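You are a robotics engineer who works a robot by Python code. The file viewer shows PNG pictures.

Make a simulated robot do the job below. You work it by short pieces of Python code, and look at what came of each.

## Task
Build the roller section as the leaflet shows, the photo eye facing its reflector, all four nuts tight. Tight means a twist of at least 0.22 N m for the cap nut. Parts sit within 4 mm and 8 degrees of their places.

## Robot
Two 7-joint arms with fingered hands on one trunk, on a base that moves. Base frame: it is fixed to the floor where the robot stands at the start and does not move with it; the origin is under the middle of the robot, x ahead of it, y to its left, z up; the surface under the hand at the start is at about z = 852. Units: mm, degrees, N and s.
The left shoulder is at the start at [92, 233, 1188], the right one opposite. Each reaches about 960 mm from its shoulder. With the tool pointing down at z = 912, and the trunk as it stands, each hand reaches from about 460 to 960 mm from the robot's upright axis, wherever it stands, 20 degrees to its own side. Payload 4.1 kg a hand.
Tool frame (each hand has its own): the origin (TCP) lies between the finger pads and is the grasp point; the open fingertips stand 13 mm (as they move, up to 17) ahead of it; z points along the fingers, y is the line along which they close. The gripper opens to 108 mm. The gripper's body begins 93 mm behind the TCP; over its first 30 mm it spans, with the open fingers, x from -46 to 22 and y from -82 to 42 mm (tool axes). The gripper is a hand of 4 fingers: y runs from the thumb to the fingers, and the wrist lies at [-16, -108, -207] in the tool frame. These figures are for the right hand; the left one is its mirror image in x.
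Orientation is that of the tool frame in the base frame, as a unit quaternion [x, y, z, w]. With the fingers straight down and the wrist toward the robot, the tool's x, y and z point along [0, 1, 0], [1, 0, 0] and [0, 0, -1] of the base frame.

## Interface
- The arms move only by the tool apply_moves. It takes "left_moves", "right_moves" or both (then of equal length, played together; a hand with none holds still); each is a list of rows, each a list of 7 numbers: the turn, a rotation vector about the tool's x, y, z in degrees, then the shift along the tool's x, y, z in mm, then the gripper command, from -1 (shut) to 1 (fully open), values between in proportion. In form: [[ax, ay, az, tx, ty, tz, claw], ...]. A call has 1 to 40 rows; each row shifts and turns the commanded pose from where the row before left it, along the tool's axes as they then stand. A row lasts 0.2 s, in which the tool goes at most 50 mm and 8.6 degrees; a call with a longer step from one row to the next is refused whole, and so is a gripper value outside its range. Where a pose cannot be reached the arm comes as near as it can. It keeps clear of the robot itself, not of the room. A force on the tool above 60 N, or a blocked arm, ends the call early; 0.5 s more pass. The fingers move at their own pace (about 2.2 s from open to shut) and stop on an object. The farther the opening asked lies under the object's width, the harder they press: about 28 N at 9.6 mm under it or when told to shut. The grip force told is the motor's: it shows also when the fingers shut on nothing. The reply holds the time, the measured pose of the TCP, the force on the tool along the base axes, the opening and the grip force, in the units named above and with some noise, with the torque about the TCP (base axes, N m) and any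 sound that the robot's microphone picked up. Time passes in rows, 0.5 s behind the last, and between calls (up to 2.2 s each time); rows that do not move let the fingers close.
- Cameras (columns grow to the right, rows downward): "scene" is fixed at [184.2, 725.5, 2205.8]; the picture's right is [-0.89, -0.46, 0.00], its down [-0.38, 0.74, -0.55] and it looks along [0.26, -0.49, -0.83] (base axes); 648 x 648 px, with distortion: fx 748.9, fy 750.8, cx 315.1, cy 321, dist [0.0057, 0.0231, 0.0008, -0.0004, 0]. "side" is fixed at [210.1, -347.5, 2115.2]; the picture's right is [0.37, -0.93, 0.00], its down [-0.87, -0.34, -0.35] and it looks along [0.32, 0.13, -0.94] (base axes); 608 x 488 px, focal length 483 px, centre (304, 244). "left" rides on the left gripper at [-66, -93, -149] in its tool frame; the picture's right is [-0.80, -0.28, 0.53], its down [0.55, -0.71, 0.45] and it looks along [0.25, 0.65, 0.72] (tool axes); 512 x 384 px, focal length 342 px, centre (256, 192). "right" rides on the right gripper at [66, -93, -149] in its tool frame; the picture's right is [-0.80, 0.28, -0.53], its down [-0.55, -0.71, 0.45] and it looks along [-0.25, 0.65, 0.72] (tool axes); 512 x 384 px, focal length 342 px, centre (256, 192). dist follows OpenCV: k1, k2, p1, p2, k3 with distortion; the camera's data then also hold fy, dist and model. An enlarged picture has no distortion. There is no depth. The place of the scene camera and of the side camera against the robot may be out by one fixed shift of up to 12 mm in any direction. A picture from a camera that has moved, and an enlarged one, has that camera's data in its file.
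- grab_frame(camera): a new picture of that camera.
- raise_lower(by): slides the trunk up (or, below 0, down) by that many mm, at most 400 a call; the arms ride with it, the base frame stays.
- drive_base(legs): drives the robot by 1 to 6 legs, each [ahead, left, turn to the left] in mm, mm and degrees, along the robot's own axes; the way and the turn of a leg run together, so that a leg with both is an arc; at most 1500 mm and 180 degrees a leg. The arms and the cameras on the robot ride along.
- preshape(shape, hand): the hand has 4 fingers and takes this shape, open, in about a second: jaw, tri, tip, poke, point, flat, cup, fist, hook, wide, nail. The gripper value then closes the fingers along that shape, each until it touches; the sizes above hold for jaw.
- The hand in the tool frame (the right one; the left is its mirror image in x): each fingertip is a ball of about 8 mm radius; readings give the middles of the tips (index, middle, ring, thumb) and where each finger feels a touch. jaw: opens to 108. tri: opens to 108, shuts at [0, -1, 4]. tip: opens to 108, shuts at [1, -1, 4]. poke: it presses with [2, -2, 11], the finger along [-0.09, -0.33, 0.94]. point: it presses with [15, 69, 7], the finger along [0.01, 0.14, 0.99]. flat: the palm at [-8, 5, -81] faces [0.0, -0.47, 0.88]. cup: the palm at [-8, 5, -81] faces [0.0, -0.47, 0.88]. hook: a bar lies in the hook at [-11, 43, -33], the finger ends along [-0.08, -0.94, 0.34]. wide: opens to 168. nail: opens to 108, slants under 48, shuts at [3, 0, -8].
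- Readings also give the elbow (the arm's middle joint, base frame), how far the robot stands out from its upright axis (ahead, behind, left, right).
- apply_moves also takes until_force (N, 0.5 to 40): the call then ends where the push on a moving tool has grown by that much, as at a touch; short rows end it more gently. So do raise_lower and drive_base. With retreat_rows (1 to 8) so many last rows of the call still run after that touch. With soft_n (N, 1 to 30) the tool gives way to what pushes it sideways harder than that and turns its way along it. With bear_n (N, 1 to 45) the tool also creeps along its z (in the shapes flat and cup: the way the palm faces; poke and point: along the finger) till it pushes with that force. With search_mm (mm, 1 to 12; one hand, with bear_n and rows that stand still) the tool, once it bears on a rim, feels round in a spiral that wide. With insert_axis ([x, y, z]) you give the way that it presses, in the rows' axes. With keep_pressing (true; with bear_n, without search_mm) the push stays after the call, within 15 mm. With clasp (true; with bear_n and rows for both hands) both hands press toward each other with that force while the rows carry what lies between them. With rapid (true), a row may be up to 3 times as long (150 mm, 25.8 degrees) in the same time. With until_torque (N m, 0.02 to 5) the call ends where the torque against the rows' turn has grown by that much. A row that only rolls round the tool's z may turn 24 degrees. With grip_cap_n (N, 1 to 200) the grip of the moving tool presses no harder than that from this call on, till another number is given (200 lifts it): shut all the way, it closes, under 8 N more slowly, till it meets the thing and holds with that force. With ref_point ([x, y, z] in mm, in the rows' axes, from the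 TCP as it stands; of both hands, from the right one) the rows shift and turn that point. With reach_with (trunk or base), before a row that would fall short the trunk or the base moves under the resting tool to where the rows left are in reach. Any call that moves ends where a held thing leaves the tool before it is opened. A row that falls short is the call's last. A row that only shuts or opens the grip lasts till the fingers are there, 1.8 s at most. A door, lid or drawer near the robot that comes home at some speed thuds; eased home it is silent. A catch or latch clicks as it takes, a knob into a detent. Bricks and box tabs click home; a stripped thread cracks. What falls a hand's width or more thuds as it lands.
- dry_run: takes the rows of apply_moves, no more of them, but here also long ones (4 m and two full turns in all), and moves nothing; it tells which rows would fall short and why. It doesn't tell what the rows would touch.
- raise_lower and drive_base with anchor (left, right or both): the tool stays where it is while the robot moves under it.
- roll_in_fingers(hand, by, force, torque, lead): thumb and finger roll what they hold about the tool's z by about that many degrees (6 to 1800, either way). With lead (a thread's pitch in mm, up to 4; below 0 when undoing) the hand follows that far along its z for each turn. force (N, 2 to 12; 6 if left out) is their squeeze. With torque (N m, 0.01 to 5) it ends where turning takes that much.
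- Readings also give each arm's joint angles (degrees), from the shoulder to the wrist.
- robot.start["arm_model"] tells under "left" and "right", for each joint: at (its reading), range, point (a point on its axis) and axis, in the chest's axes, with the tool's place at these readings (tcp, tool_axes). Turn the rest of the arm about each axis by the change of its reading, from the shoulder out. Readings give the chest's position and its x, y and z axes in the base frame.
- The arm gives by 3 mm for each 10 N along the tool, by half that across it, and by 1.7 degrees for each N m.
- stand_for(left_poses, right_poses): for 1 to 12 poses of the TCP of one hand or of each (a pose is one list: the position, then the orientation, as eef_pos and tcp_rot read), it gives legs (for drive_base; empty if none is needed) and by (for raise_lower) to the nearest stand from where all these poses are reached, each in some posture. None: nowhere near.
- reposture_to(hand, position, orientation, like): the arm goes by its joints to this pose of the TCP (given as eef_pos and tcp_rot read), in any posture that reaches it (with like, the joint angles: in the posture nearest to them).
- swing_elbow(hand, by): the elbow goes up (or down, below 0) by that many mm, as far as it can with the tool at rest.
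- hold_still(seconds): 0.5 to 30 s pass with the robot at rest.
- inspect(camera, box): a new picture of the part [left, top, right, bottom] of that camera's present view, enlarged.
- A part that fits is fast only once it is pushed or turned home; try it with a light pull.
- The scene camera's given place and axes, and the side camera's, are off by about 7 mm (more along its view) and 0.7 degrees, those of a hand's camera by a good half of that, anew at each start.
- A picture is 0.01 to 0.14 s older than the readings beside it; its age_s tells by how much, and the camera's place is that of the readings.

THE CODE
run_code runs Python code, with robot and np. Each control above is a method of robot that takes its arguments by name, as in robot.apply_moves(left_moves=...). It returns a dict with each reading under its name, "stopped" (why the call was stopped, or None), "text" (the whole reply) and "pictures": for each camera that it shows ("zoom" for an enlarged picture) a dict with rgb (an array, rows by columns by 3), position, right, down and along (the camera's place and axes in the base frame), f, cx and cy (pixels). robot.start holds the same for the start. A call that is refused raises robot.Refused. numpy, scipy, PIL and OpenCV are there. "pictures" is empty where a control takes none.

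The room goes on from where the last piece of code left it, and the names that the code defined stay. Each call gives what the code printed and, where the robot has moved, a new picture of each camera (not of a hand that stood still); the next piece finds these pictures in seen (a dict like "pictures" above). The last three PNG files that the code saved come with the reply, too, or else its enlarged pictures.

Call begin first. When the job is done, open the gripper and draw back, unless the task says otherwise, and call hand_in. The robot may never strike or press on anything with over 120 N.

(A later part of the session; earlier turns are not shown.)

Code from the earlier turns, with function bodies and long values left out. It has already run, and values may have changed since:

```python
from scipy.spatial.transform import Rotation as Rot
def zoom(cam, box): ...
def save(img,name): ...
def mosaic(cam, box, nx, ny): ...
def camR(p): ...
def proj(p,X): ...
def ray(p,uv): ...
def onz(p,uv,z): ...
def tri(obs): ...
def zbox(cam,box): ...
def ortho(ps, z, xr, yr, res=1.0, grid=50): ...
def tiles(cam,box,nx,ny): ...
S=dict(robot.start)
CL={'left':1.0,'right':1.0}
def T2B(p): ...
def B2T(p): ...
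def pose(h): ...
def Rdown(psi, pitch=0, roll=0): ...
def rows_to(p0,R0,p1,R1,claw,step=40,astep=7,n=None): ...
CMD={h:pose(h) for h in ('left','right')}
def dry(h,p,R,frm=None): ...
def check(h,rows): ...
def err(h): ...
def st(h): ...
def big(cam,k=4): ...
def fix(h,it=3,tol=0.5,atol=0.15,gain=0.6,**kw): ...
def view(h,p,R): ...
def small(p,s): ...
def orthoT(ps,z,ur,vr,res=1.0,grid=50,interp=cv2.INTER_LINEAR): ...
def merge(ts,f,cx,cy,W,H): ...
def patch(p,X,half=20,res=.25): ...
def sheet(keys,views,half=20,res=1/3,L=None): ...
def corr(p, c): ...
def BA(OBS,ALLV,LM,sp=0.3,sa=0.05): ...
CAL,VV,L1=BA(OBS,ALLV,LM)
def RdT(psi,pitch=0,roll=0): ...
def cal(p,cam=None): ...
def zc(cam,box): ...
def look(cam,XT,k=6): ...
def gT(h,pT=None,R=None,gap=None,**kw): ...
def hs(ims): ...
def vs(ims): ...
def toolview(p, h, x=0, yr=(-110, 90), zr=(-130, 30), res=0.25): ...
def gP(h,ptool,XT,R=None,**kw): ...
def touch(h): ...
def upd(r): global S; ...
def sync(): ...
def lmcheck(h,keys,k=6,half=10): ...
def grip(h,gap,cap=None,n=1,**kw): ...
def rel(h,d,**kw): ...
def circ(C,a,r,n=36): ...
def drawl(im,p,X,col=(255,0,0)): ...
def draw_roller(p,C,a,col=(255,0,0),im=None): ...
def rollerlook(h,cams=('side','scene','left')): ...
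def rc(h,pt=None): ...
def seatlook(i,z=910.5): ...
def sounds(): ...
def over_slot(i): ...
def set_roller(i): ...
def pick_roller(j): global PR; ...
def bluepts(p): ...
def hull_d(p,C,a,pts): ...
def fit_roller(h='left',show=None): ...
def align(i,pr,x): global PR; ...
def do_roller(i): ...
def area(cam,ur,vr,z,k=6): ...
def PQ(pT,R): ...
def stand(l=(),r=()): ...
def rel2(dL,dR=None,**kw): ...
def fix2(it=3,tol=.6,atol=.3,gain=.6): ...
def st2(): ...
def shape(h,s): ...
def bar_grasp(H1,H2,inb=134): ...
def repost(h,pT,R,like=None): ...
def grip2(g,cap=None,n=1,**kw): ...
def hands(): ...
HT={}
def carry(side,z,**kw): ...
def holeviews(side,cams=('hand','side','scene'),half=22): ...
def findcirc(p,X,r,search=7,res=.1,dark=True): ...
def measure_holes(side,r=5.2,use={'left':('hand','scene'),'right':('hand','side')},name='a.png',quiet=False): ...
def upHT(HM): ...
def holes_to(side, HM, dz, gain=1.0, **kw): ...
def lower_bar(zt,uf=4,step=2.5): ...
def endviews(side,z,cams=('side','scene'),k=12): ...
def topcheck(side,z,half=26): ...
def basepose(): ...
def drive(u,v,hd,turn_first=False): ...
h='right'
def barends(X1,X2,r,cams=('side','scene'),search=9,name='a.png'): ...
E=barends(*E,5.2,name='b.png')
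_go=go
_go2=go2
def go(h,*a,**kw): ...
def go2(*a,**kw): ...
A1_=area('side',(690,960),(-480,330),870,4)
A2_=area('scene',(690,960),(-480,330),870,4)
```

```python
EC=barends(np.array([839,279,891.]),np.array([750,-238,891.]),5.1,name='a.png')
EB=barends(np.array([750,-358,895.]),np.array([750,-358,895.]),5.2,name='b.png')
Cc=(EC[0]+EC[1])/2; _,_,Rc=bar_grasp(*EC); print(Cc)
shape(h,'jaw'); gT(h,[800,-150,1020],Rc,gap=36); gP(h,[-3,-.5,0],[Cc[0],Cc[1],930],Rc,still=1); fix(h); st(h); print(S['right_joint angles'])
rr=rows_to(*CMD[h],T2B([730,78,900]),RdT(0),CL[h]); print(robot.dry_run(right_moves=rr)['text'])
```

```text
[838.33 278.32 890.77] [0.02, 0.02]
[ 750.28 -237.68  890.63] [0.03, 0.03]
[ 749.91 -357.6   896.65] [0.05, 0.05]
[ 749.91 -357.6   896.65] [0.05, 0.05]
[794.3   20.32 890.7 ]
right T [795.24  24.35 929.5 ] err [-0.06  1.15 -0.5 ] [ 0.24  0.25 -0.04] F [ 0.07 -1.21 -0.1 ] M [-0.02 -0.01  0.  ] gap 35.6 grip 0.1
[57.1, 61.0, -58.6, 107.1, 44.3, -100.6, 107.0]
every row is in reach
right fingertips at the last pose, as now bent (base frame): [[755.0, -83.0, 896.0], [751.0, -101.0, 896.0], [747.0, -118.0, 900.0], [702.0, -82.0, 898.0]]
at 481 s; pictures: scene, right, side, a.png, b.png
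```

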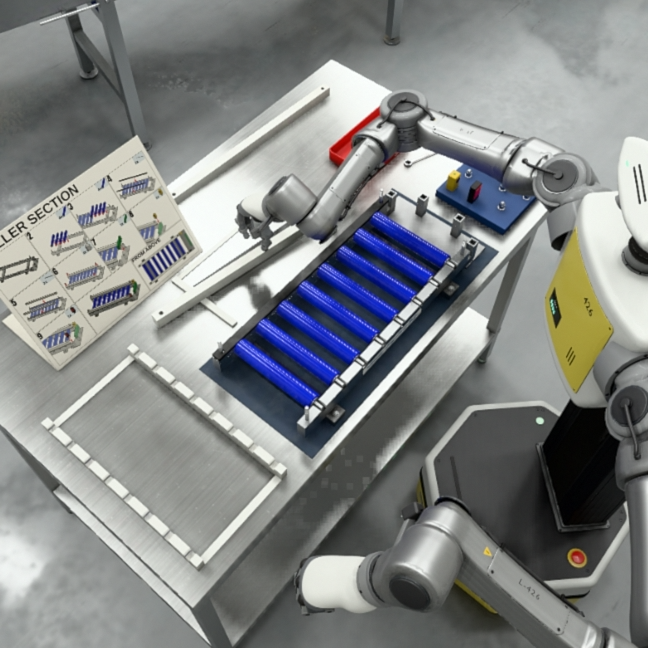

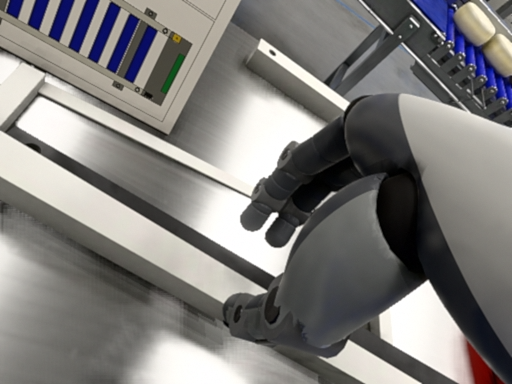

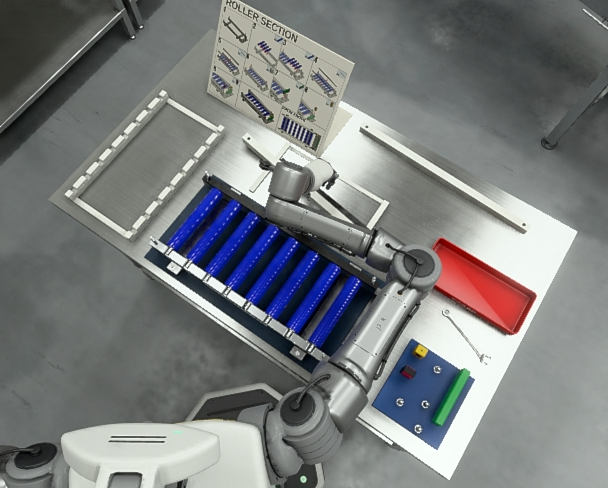

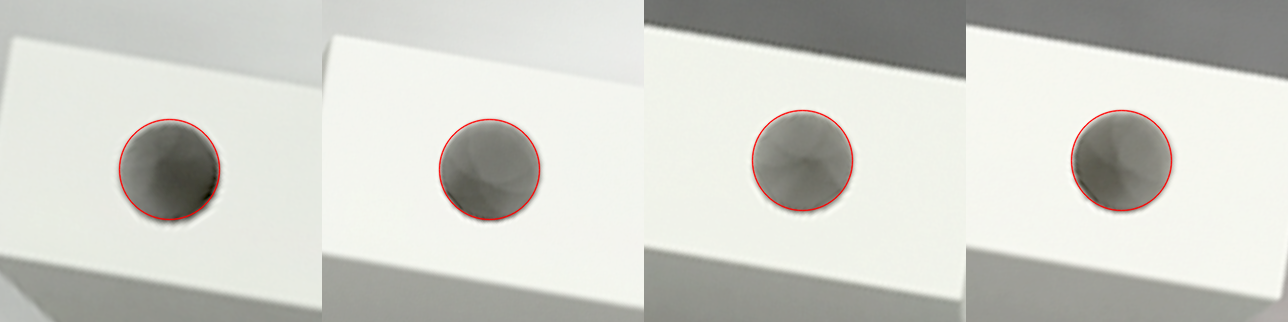

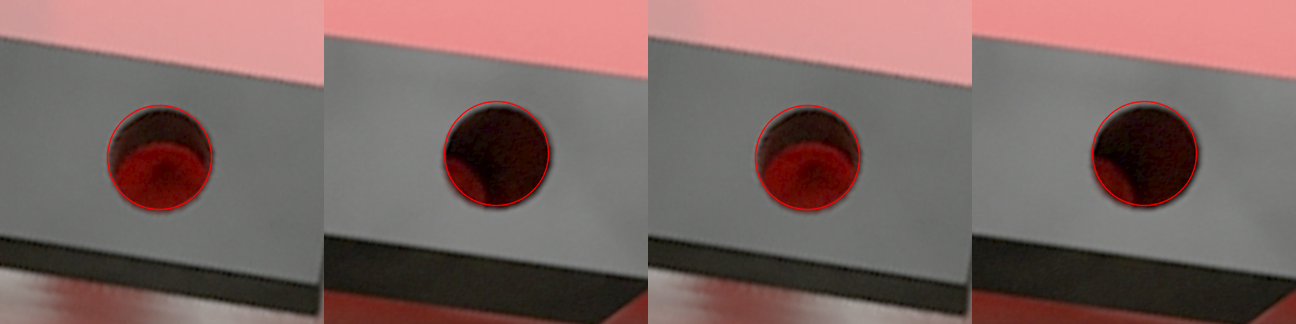

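```python
r=gP(h,[-3,-.5,0],[Cc[0],Cc[1],888],Rc,step=4,until_force=3); st(h); print(touch(h))
assert not r['stopped']
grip(h,8,cap=22,n=3); st(h); print(touch(h))
rel(h,[-10,1.7,5],step=2); rel(h,[-10,2,10],step=4,still=1); st(h); print(touch(h))
save(hs([look('scene',[790,-50,880],2.3),look('side',[790,-50,880],2.3)]),'a.png')
```

```text
right T [793.8   24.33 889.4 ] err [-1.49  1.13  1.4 ] [ 0.24  0.25 -0.04] F [0.54 0.33 0.4 ] M [ 0.04  0.02 -0.02] gap 35.6 grip 0.0
None
right T [793.88  24.45 889.2 ] err [-1.42  1.25  1.2 ] [0.31 0.33 0.21] F [-0.74 -0.79 -0.6 ] M [-0.04  0.03  0.07] gap 18.4 grip 21.4
[[9.1, 11.3, 4.1], [-9.8, 11.3, 2.8], [-26.4, 10.6, -1.1], [0.6, -11.4, 2.0]]
right T [772.61  29.54 901.9 ] err [-2.69  2.65 -1.1 ] [ 0.24  0.25 -0.04] F [ 1.07  0.24 -4.1 ] M [ 0.01  0.01 -0.01] gap 18.4 grip 22.7
[[8.7, 12.1, 3.5], [-10.0, 10.7, 2.9], [-27.0, 10.4, -0.6], [-0.6, -11.0, 1.7]]
at 489 s; pictures: scene, right, side, a.png
```

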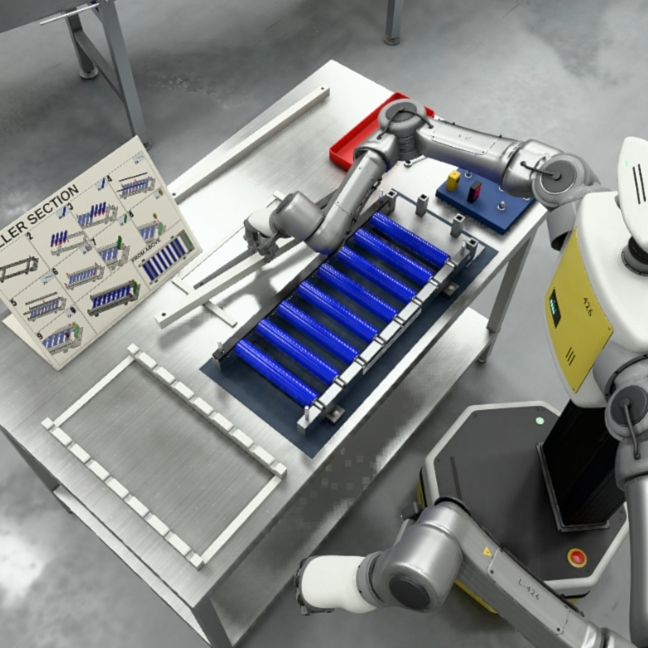

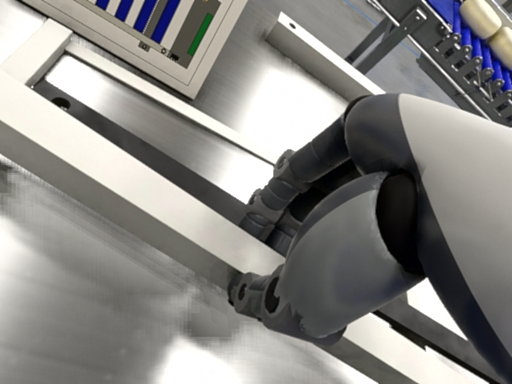

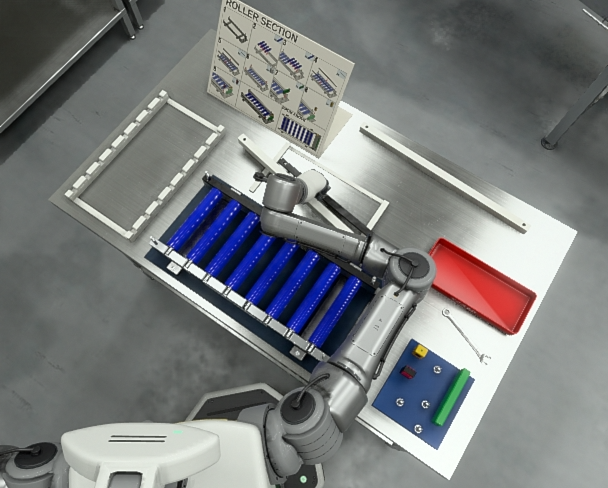

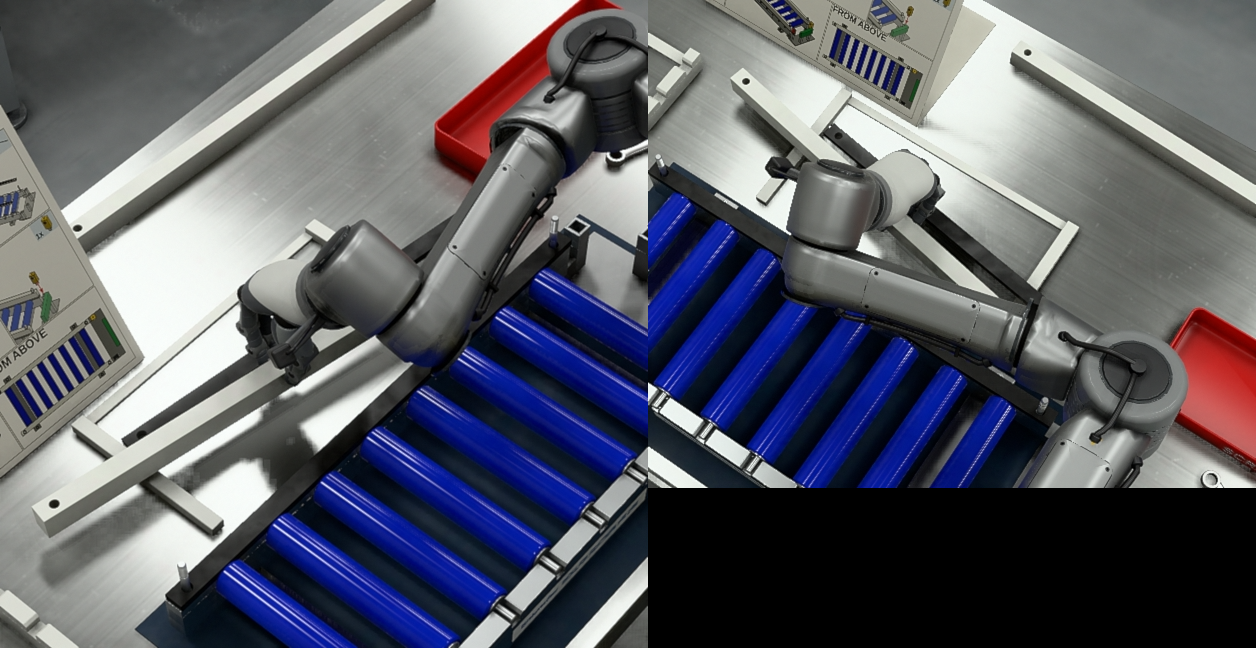

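```python
gT(h,[735,65,903],RdT(-3),step=6,astep=1,still=1); st(h); print(S['right_joint angles'])
r=gT(h,[735,65,881],step=2.5,until_force=4); st(h)
grip(h,36,n=2); print(sounds()); rel(h,[0,0,25],step=8); rel(h,[0,0,100],step=30)
gT(h,[850,-560,1080],RdT(0))
A1_=area('side',(690,960),(-480,380),880,4); A2_=area('scene',(690,960),(-480,380),880,4)
save(vs([orthoT(A1_,880,(690,960),(-480,380),.55,grid=20),orthoT(A2_,880,(690,960),(-480,380),.55,grid=20)]),'a.png')
```

```text
right T [732.99  64.7  902.6 ] err [-2.01 -0.3  -0.4 ] [ 0.06  0.25 -0.24] F [-0.21  0.47 -3.5 ] M [ 0.04 -0.01  0.01] gap 18.4 grip 22.1
[56.1, 54.9, -61.2, 111.3, 40.1, -102.5, 109.1]
STOPPED: stopped in row 9 (right hand): the force on the tool changed by as much as was asked; the commanded pose now lies on the row's line, as far along as the tool got
right T [733.44  66.34 889.2 ] err [0. 0. 0.] [0. 0. 0.] F [ 0.94 -0.09 -1.4 ] M [ 0.02 -0.02 -0.02] gap 18.3 grip 21.9
[]
at 502 s; pictures: scene, right, side, a.png
```

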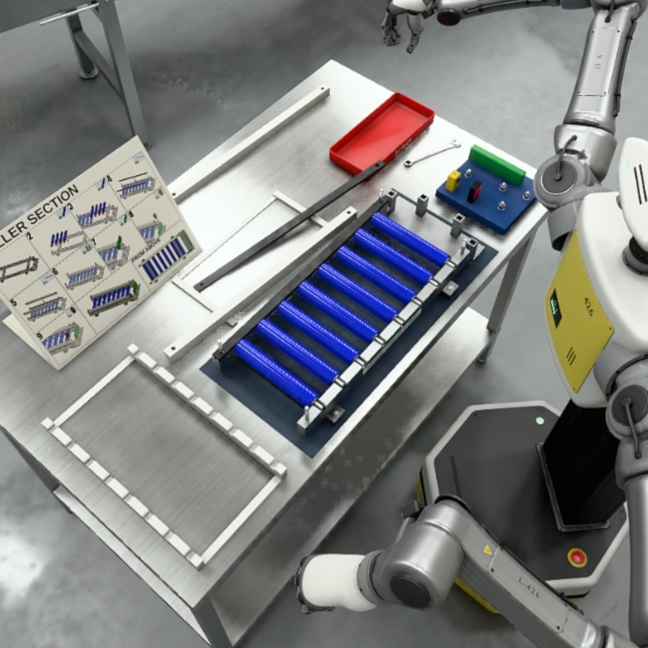

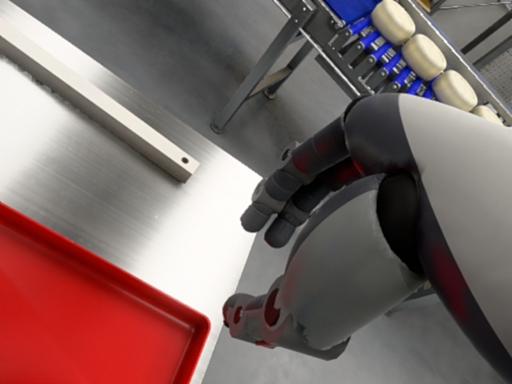

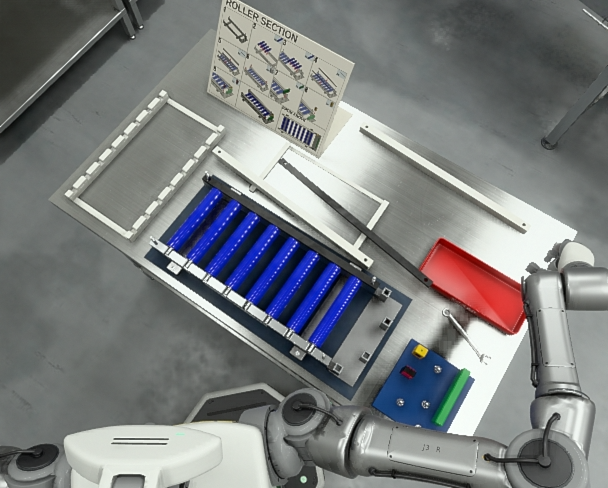

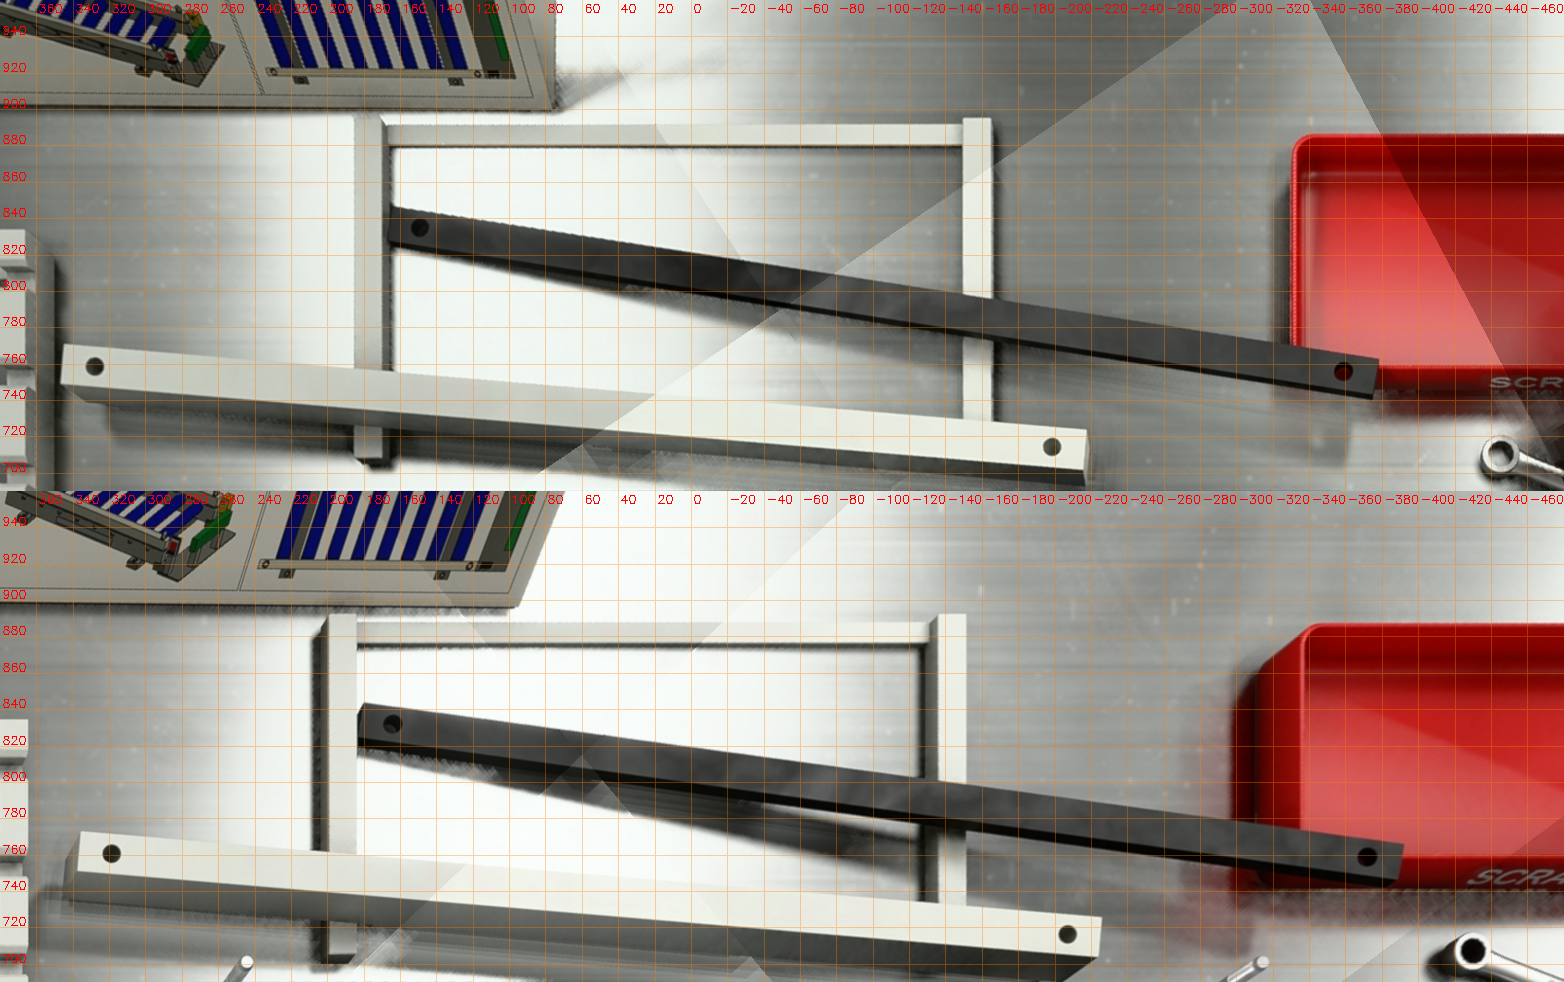

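```python
EB=barends(np.array([844,156,861.]),np.array([750,-358,896.]),5.2,name='b.png')
gT(h,[700,-150,1100],RdT(30))
drive(0,-60,0,turn_first=True); st2()
shape('right','tip')
def bar_grasp3(H1,H2,inb=134):
    H1=np.array(H1,float); H2=np.array(H2,float); d=H1-H2; d/=np.linalg.norm(d)
    psi=np.degrees(np.arctan2(-d[0],d[1])); return H1-inb*d,H2+inb*d,RdT(psi)
gl,gr,Rg=bar_grasp3(*EB); print(gl,gr)
go2([700,80,1040],Rg,[680,-230,1040],Rg,gaps=(32,32))
go2(gl+[0,0,45],Rg,gr+[0,0,45],Rg,still=2); fix2(2); st2()
for k in CMD: print(S[k+'_fingertips'],S[k+'_joint angles'])
L1['Bl']=T2B(EB[0]); L1['Br']=T2B(EB[1])
save(hs([lmcheck('left',['Bl']),lmcheck('right',['Br'])]),'a.png')
```

```text
[843.79 155.93 861.31] [0.16, 0.16]
[ 749.9  -357.56  896.64] [0.04, 0.04]
None [ -2.85 -53.99  -0.44] []
left T [ 602.07  373.92 1099.8 ] err [0. 0. 0.] [0. 0. 0.] F [-0.62  0.47 -0.5 ] M [0.02 0.04 0.  ] gap 33.1 grip 0.1
right T [ 489.34 -483.6  1096.2 ] err [0. 0. 0.] [0. 0. 0.] F [0.27 0.16 0.  ] M [ 0.03 -0.    0.02] gap 36.9 grip 0.0
[819.74  24.42 870.36] [ 773.94 -226.04  887.59]
left T [821.4   24.78 915.6 ] err [1.65 0.36 0.24] [0.16 0.   0.07] F [-0.23 -0.36  0.1 ] M [ 0.03 -0.02 -0.01] gap 33.1 grip 0.1
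right T [ 771.92 -227.97  933.6 ] err [-2.02 -1.93  1.01] [-0.57  0.23 -0.03] F [ 0.55 -0.59  0.  ] M [0.04 0.05 0.  ] gap 30.0 grip 0.0
[[0.3, 23.7, 3.5], [8.7, -3.7, -50.6], [27.0, -7.5, -60.7], [2.2, -23.8, 2.4]] [66.3, 29.6, -54.4, 76.6, 42.8, -70.7, 46.4]
[[-0.4, 23.6, 3.8], [-8.5, -4.5, -50.3], [-27.0, -8.3, -60.0], [-2.4, -24.8, 3.5]] [69.3, 44.1, -66.3, 93.4, 44.4, -78.5, 75.0]
at 517 s; pictures: scene, right, left, side, b.png, a.png
```

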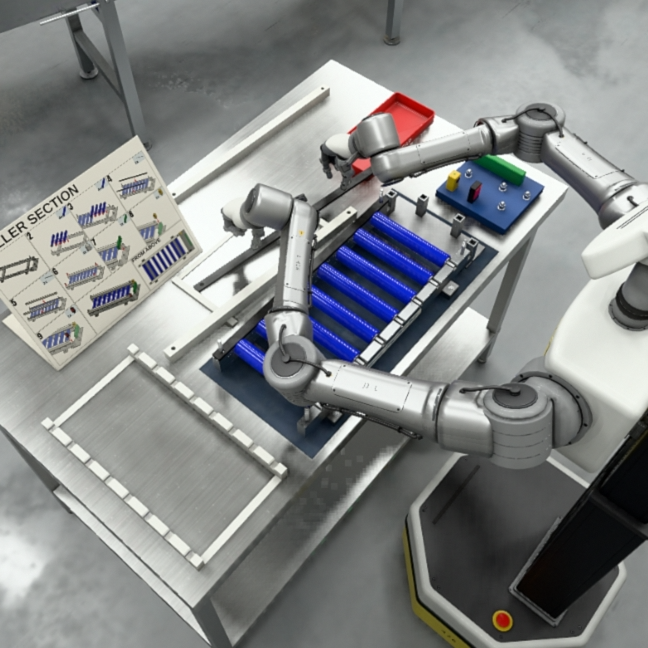

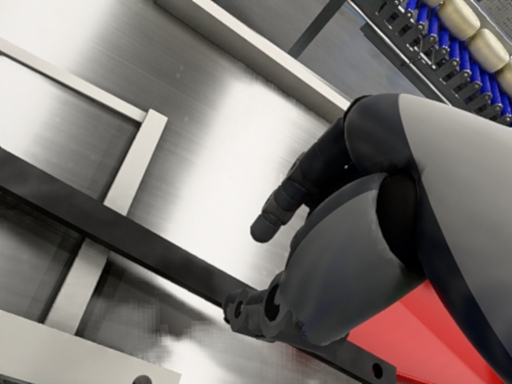

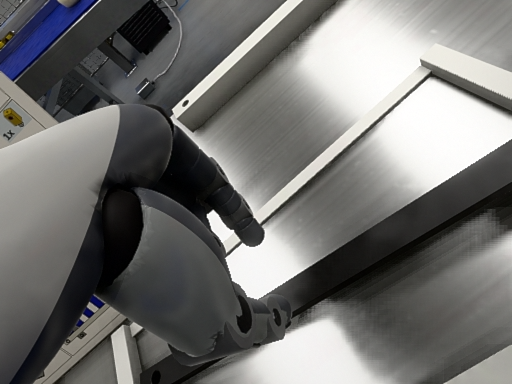

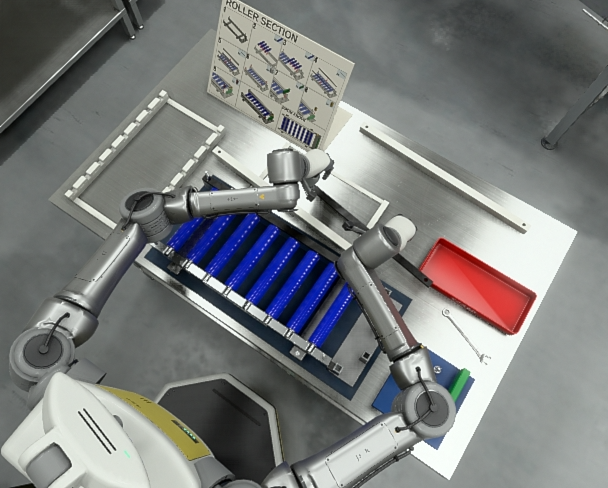

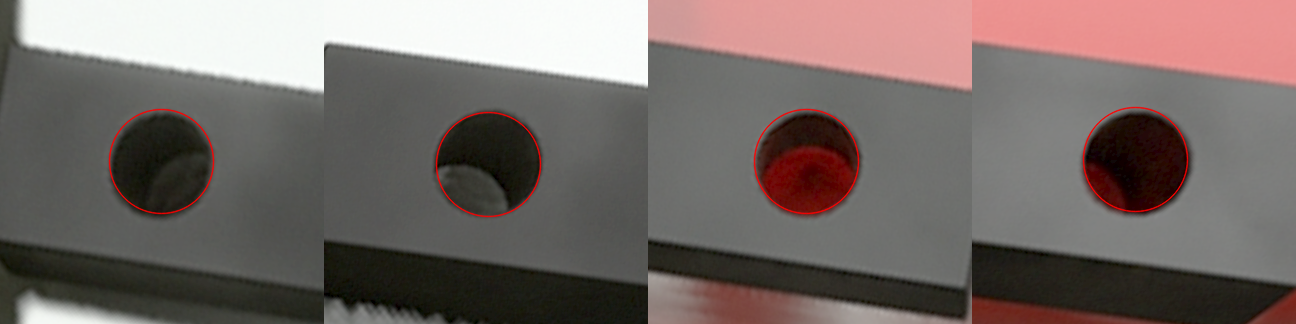

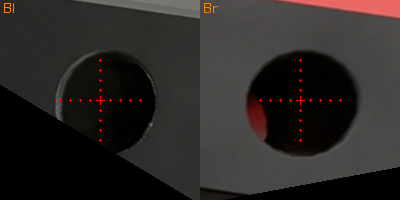

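```python
Rs=Rg@Rot.from_euler('y',-3.87,degrees=True).as_matrix(); print(B2T(Rs[:,0]),(EB[0]-EB[1])/523.6)
go2(gl+[0.5,0,18],Rs,gr+[0.5,0,18],Rs,step=8,still=1); fix2(2,gain=.5)
r=go2(gl+[0.5,0,-.3],Rs,gr+[0.5,0,-.3],Rs,step=4,until_force=3); st2(); assert not r['stopped']
fix2(2,gain=.5,tol=.9); st2(); print(touch('left'),touch('right'))
save(hs([lmcheck('left',['Bl']),lmcheck('right',['Br']),look('left',gl,3),look('right',gr,3)]),'a.png')
```

```text
[ 0.18  0.98 -0.07] [ 0.18  0.98 -0.07]
left T [819.82  23.6  870.9 ] err [-0.42 -0.82  0.84] [0.14 0.12 0.12] F [ 0.11 -0.49  0.  ] M [-0.02 -0.    0.01] gap 33.1 grip 0.1
right T [ 774.34 -227.32  887.7 ] err [-0.1  -1.28  0.41] [-0.43  0.02  0.03] F [-0.05 -0.22  0.9 ] M [-0.01  0.02  0.  ] gap 30.0 grip 0.1
left T [820.13  23.57 870.4 ] err [-0.11 -0.85  0.34] [-0.02 -0.06 -0.28] F [-0.47 -0.21 -0.3 ] M [ 0.02  0.   -0.01] gap 33.1 grip 0.1
right T [ 773.58 -226.67  886.4 ] err [-0.87 -0.63 -0.89] [ 0.39  0.04 -0.03] F [-0.77  0.23 -0.6 ] M [ 0.02  0.02 -0.04] gap 30.0 grip 0.0
None None
at 522 s; pictures: scene, right, left, side, a.png
```

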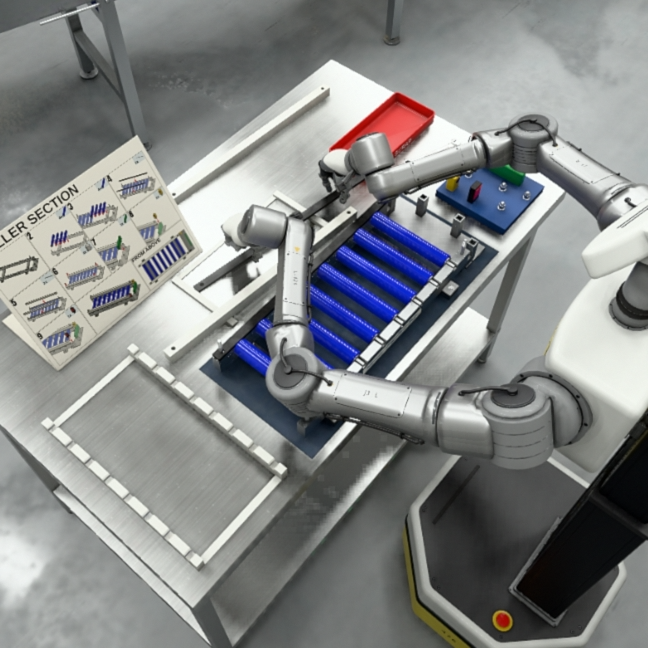

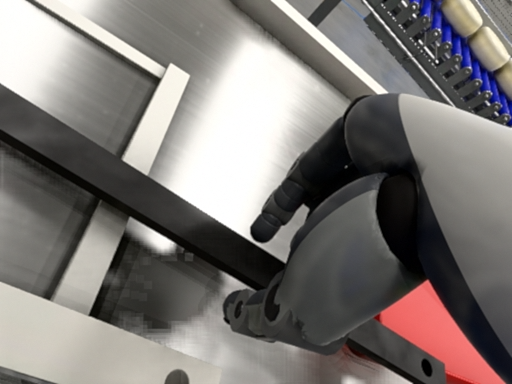

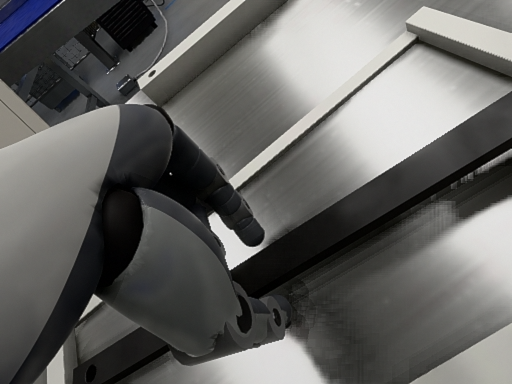

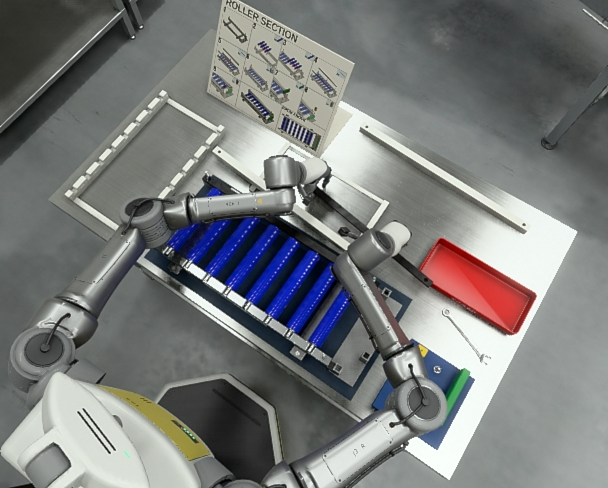

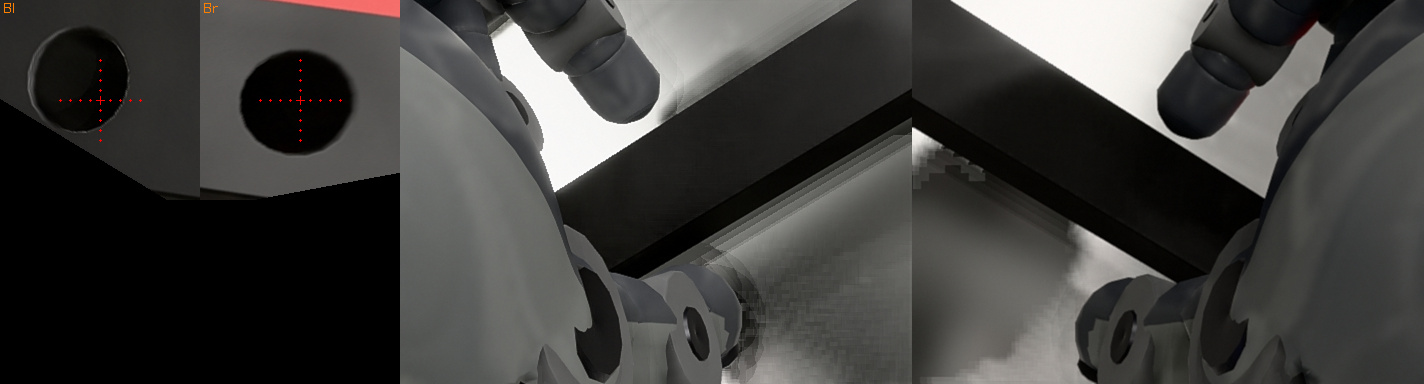

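```python
rel2([0.5,0,1.2],[0.5,0,.5],still=1); st2()
grip2(8,cap=11,n=3); hands()
d=B2T(Rs[:,0])
rel2(np.array([0,0,14])-3*d,step=3,still=3); hands()
save(hs([look('left',gl,3),look('right',gr,3)]),'a.png')
```

```text
left T [820.6   26.04 871.  ] err [-0.14  1.62 -0.26] [-0.02 -0.06 -0.28] F [ 0.22 -0.05 -0.4 ] M [-0.    0.02 -0.03] gap 33.1 grip 0.1
right T [ 773.55 -226.58  886.3 ] err [-1.39 -0.53 -1.49] [ 0.39  0.04 -0.03] F [-0.31  0.44  1.3 ] M [-0.   -0.03 -0.01] gap 30.0 grip 0.1
left T [820.75  26.27 870.6 ] err [ 0.01  1.85 -0.66] [-0.02 -0.06 -0.28] F [-0.36  1.15  0.4 ] M [ 0.03  0.01 -0.01] gap 20.5 grip 10.7
   tips [-0.3, 14.5, 3.6] [-0.3, -16.6, 2.3] touch [[-1.6, 10.2, 3.7], None, None, [-0.3, -9.9, 1.9]] meanF [0.3, 0.47, 0.15]
right T [ 773.39 -226.31  888.8 ] err [-1.55 -0.26  1.01] [ 0.39  0.04 -0.03] F [-1.12 -1.38  0.7 ] M [-0.02 -0.04  0.02] gap 13.8 grip 11.4
   tips [0.6, 14.7, 5.5] [0.0, -16.9, 3.3] touch [[-0.4, 9.5, 5.3], None, None, [-0.1, -10.3, 3.7]] meanF [-0.24, -0.55, 0.17]
left T [820.78  23.   885.3 ] err [ 0.57  1.52 -0.16] [-0.02 -0.06 -0.28] F [ 0.45  2.05 -1.1 ] M [ 0.03 -0.   -0.01] gap 20.5 grip 11.0
   tips [-0.3, 14.5, 3.6] [-0.3, -16.6, 2.3] touch [[-1.5, 10.1, 4.1], None, None, [0.3, -10.1, 2.7]] meanF [1.16, 2.58, -1.02]
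right T [ 774.3  -229.38  902.5 ] err [-0.11 -0.39  0.51] [ 0.39  0.04 -0.03] F [-0.6  -2.29 -0.5 ] M [-0.04  0.01  0.03] gap 13.6 grip 11.0
   tips [1.3, 15.2, 5.7] [0.0, -16.9, 3.3] touch [[0.7, 10.2, 4.8], None, None, [0.3, -10.6, 2.5]] meanF [-1.2, -2.58, -0.74]
at 526 s; pictures: scene, right, left, side, a.png
```

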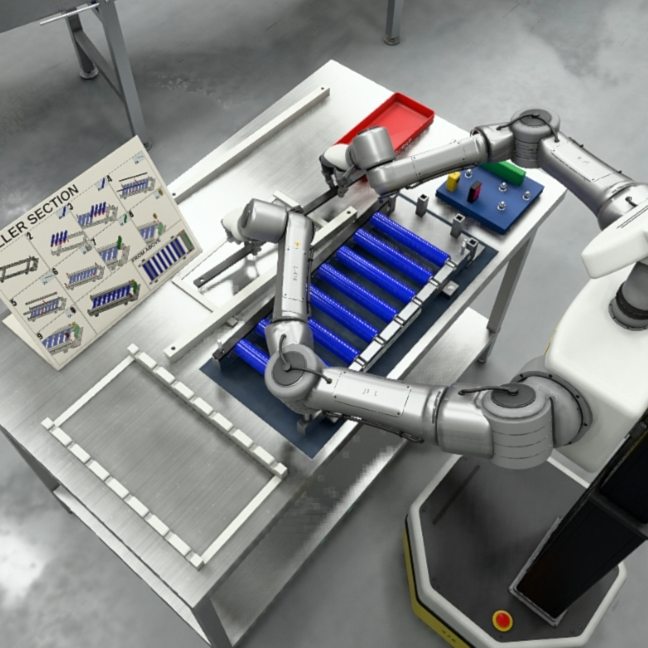

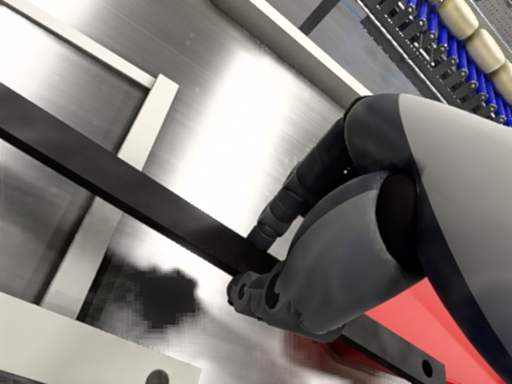

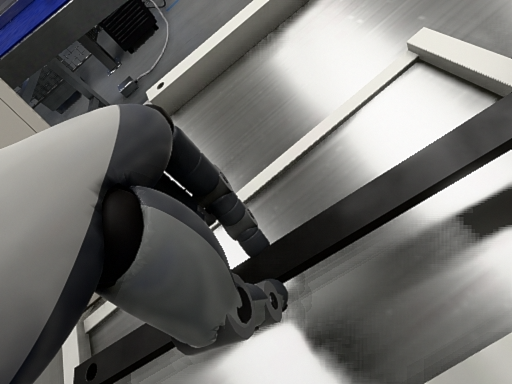

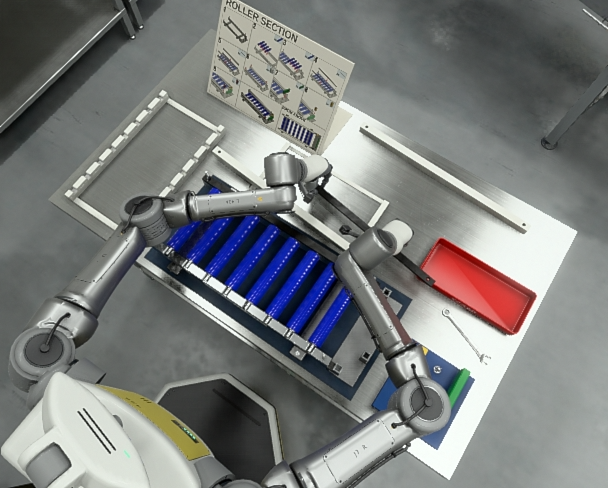

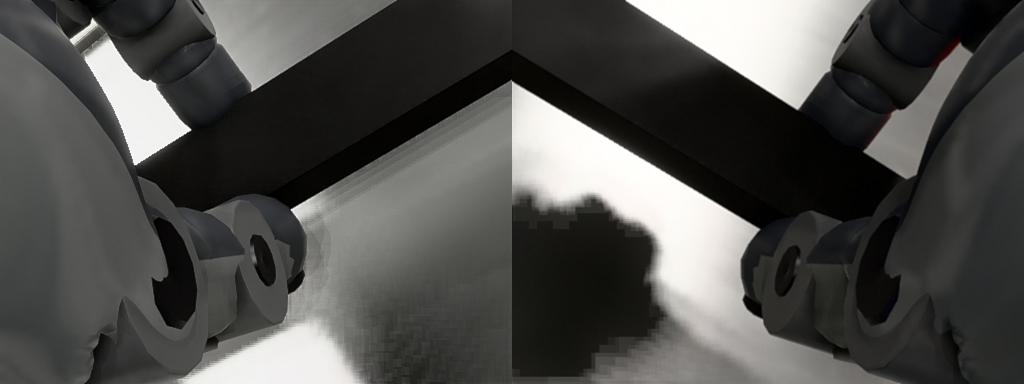

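```python
def bar_to(c,psi,**kw):
    L=np.linalg.norm(CMD['left'][0]-CMD['right'][0]); a=np.radians(psi); d=np.array([-np.sin(a),np.cos(a),0])
    return go2(np.array(c)+d*L/2,RdT(psi),np.array(c)-d*L/2,RdT(psi),**kw)
rel2([0,0,30],step=8)
bar_to([790,-100,1005],-8,step=12); bar_to([620,-55,1005],0,step=15,still=2); hands()
drive(-110,12,0); hands()
bar_to([433,14.6,1005],0,step=12); bar_to([432.6,14.6,979],0,step=6,still=3); hands()
for k in CMD: print(S[k+'_joint angles'])
HT['left']=np.array([133,-0.7,-0.3]); HT['right']=np.array([-134,0,-0.3])
im,HV=holeviews('N'); save(im,'a.png')
```

```text
left T [ 618.25   74.4  1005.8 ] err [-1.75  1.83  0.8 ] [ 0.14  0.18 -0.12] F [-0.5  -0.94 -1.2 ] M [ 0.01 -0.01 -0.01] gap 20.5 grip 10.8
   tips [-0.3, 14.5, 3.6] [-0.3, -16.6, 2.3] touch [[-1.6, 10.1, 3.2], None, None, [0.7, -10.1, 2.1]] meanF [-0.33, -0.43, -0.76]
right T [ 619.68 -182.94 1004.9 ] err [-0.32 -0.36 -0.1 ] [-0.07 -0.09 -0.21] F [-0.62  0.47 -1.3 ] M [ 0.   -0.02 -0.04] gap 13.6 grip 11.1
   tips [1.3, 15.2, 5.7] [0.0, -16.9, 3.3] touch [[0.7, 10.0, 4.5], None, None, [-0.9, -9.7, 3.0]] meanF [0.37, 0.92, -0.7]
None [-103.1    10.41   -0.24] []
left T [ 513.94  142.18 1005.  ] err [0. 0. 0.] [0. 0. 0.] F [-0.53 -0.84 -1.4 ] M [-0.01 -0.03  0.05] gap 20.2 grip 11.5
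   tips [-0.3, 14.5, 3.6] [-0.3, -16.6, 2.3] touch [[-1.1, 9.9, 3.8], None, None, [0.0, -10.2, 2.1]] meanF None
right T [ 513.55 -113.93 1004.  ] err [0. 0. 0.] [0. 0. 0.] F [ 0.7   0.98 -0.8 ] M [ 0.    0.   -0.01] gap 12.2 grip 11.3
   tips [1.3, 15.2, 5.7] [-0.5, -16.1, 3.6] touch [[1.3, 10.3, 5.5], None, None, [0.3, -9.7, 4.2]] meanF None
left T [431.91 142.53 980.5 ] err [-0.69 -0.13  1.5 ] [ 0.    0.   -0.05] F [ 0.73 -0.04 -0.1 ] M [0.   0.   0.02] gap 20.2 grip 11.4
   tips [-0.3, 14.5, 3.6] [-0.3, -16.6, 2.3] touch [[-1.3, 10.2, 4.4], None, None, [-0.3, -10.6, 1.5]] meanF [0.1, 0.11, -0.64]
right T [ 433.09 -115.07  978.9 ] err [ 0.49 -1.62 -0.1 ] [-0.07 -0.09 -0.21] F [-0.43  0.52 -0.6 ] M [ 0.02  0.02 -0.03] gap 12.2 grip 11.1
   tips [1.3, 15.2, 5.7] [-0.5, -16.1, 3.6] touch [[0.3, 9.5, 4.3], None, None, [-0.6, -10.3, 3.8]] meanF [-0.17, -0.29, -0.68]
[58.3, 52.7, -55.9, 141.8, 44.1, -102.9, 88.5]
[64.6, 54.3, -63.2, 141.2, 45.3, -98.7, 92.8]
at 540 s; pictures: scene, right, left, side, a.png
```

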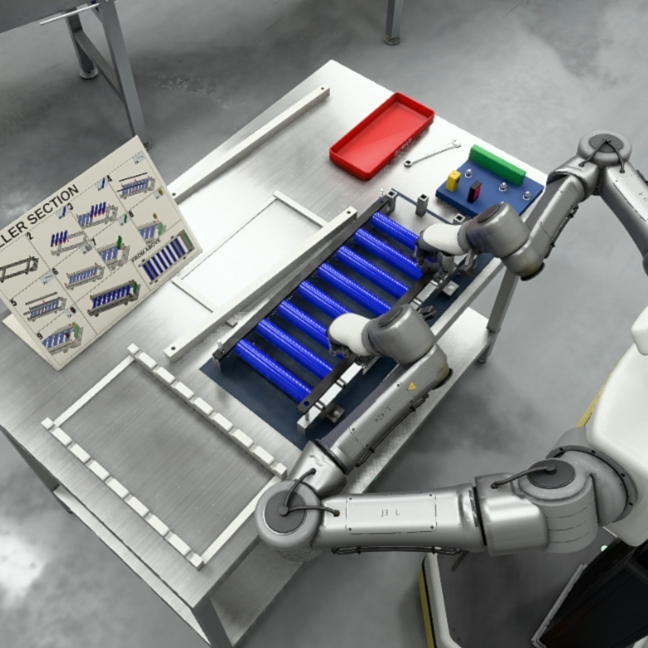

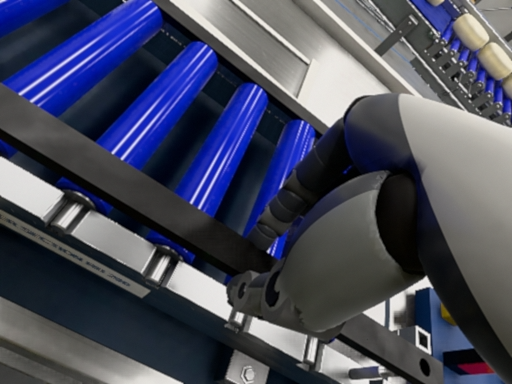

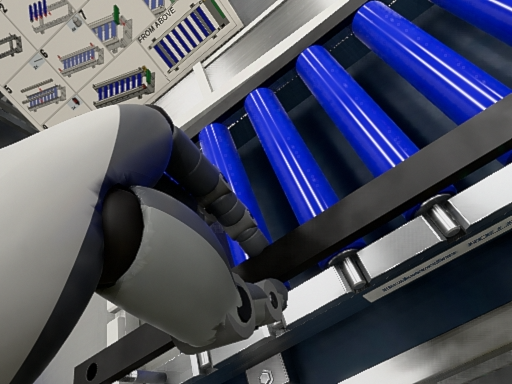

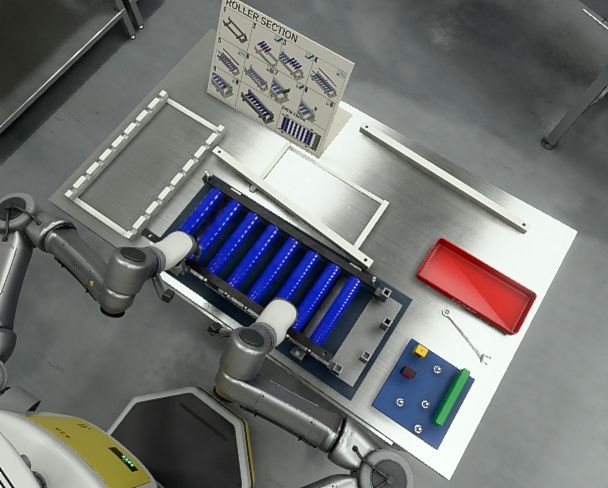

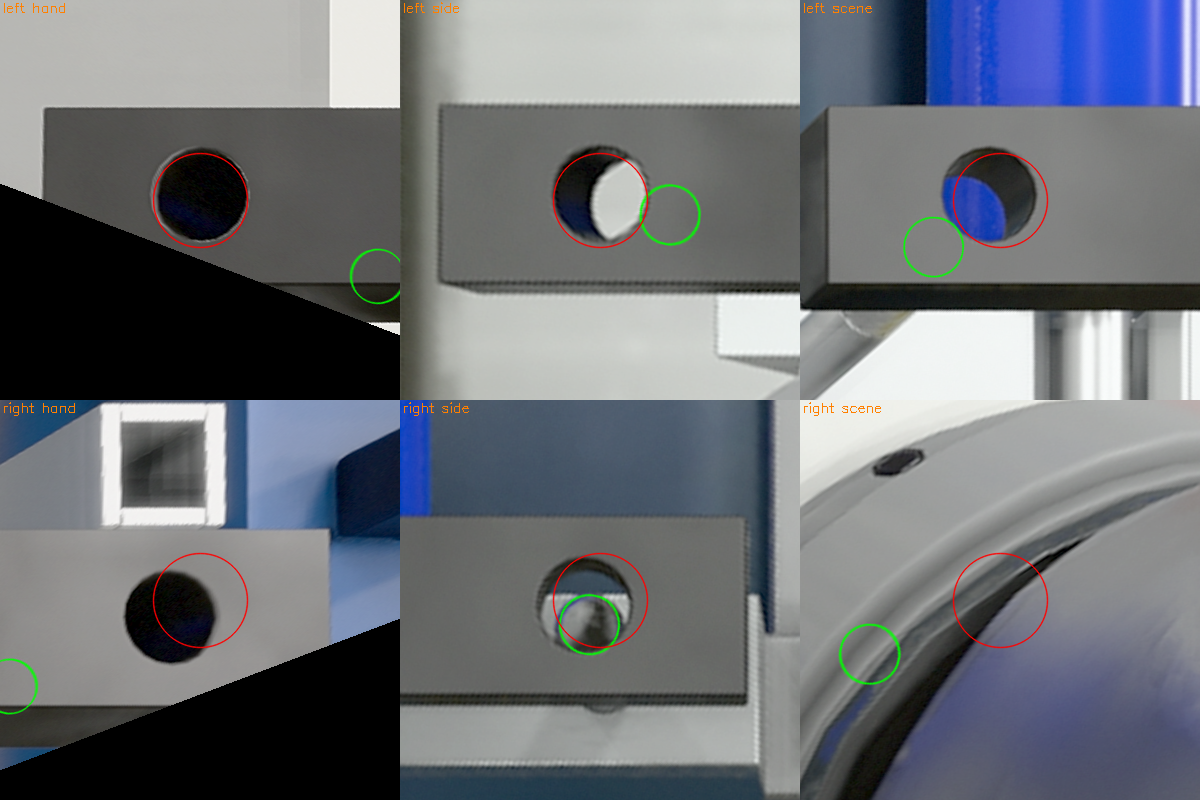

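```python
USE={'left':('hand','side','scene'),'right':('hand','side')}
HM=measure_holes('N',use=USE); upHT(HM)
holes_to('N',HM,10.5,gain=.7,step=2,still=2); HM=measure_holes('N',use=USE,quiet=True); upHT(HM)
```

```text
left hand [ 0.13 -1.05 17.1 ] 0.224
left side [ 0.23 -0.55 17.1 ] 0.224
left scene [-0.07  0.45 17.1 ] 0.224
left hole - stud [ 0.4   0.   16.18] [0.22, 0.1, 0.17] in tool [133.85   0.38   0.62]
right hand [-0.91  1.58 15.67] 0.224
right side [-0.11 -0.32 15.67] 0.216
right hole - stud [ 0.02 -0.29 14.27] [0.06, 0.06] in tool [-132.47   -0.58    1.09]
spacing 523.92
left hole - stud [-0.15  0.04  9.53] [0.53, 0.28, 0.3] in tool [133.83  -0.88   1.57]
right hole - stud [ 0.08 -0.41 11.11] [0.13, 0.13] in tool [-134.37    0.2    -0.44]
spacing 524.08
at 542 s; pictures: scene, right, left, side, a.png
```

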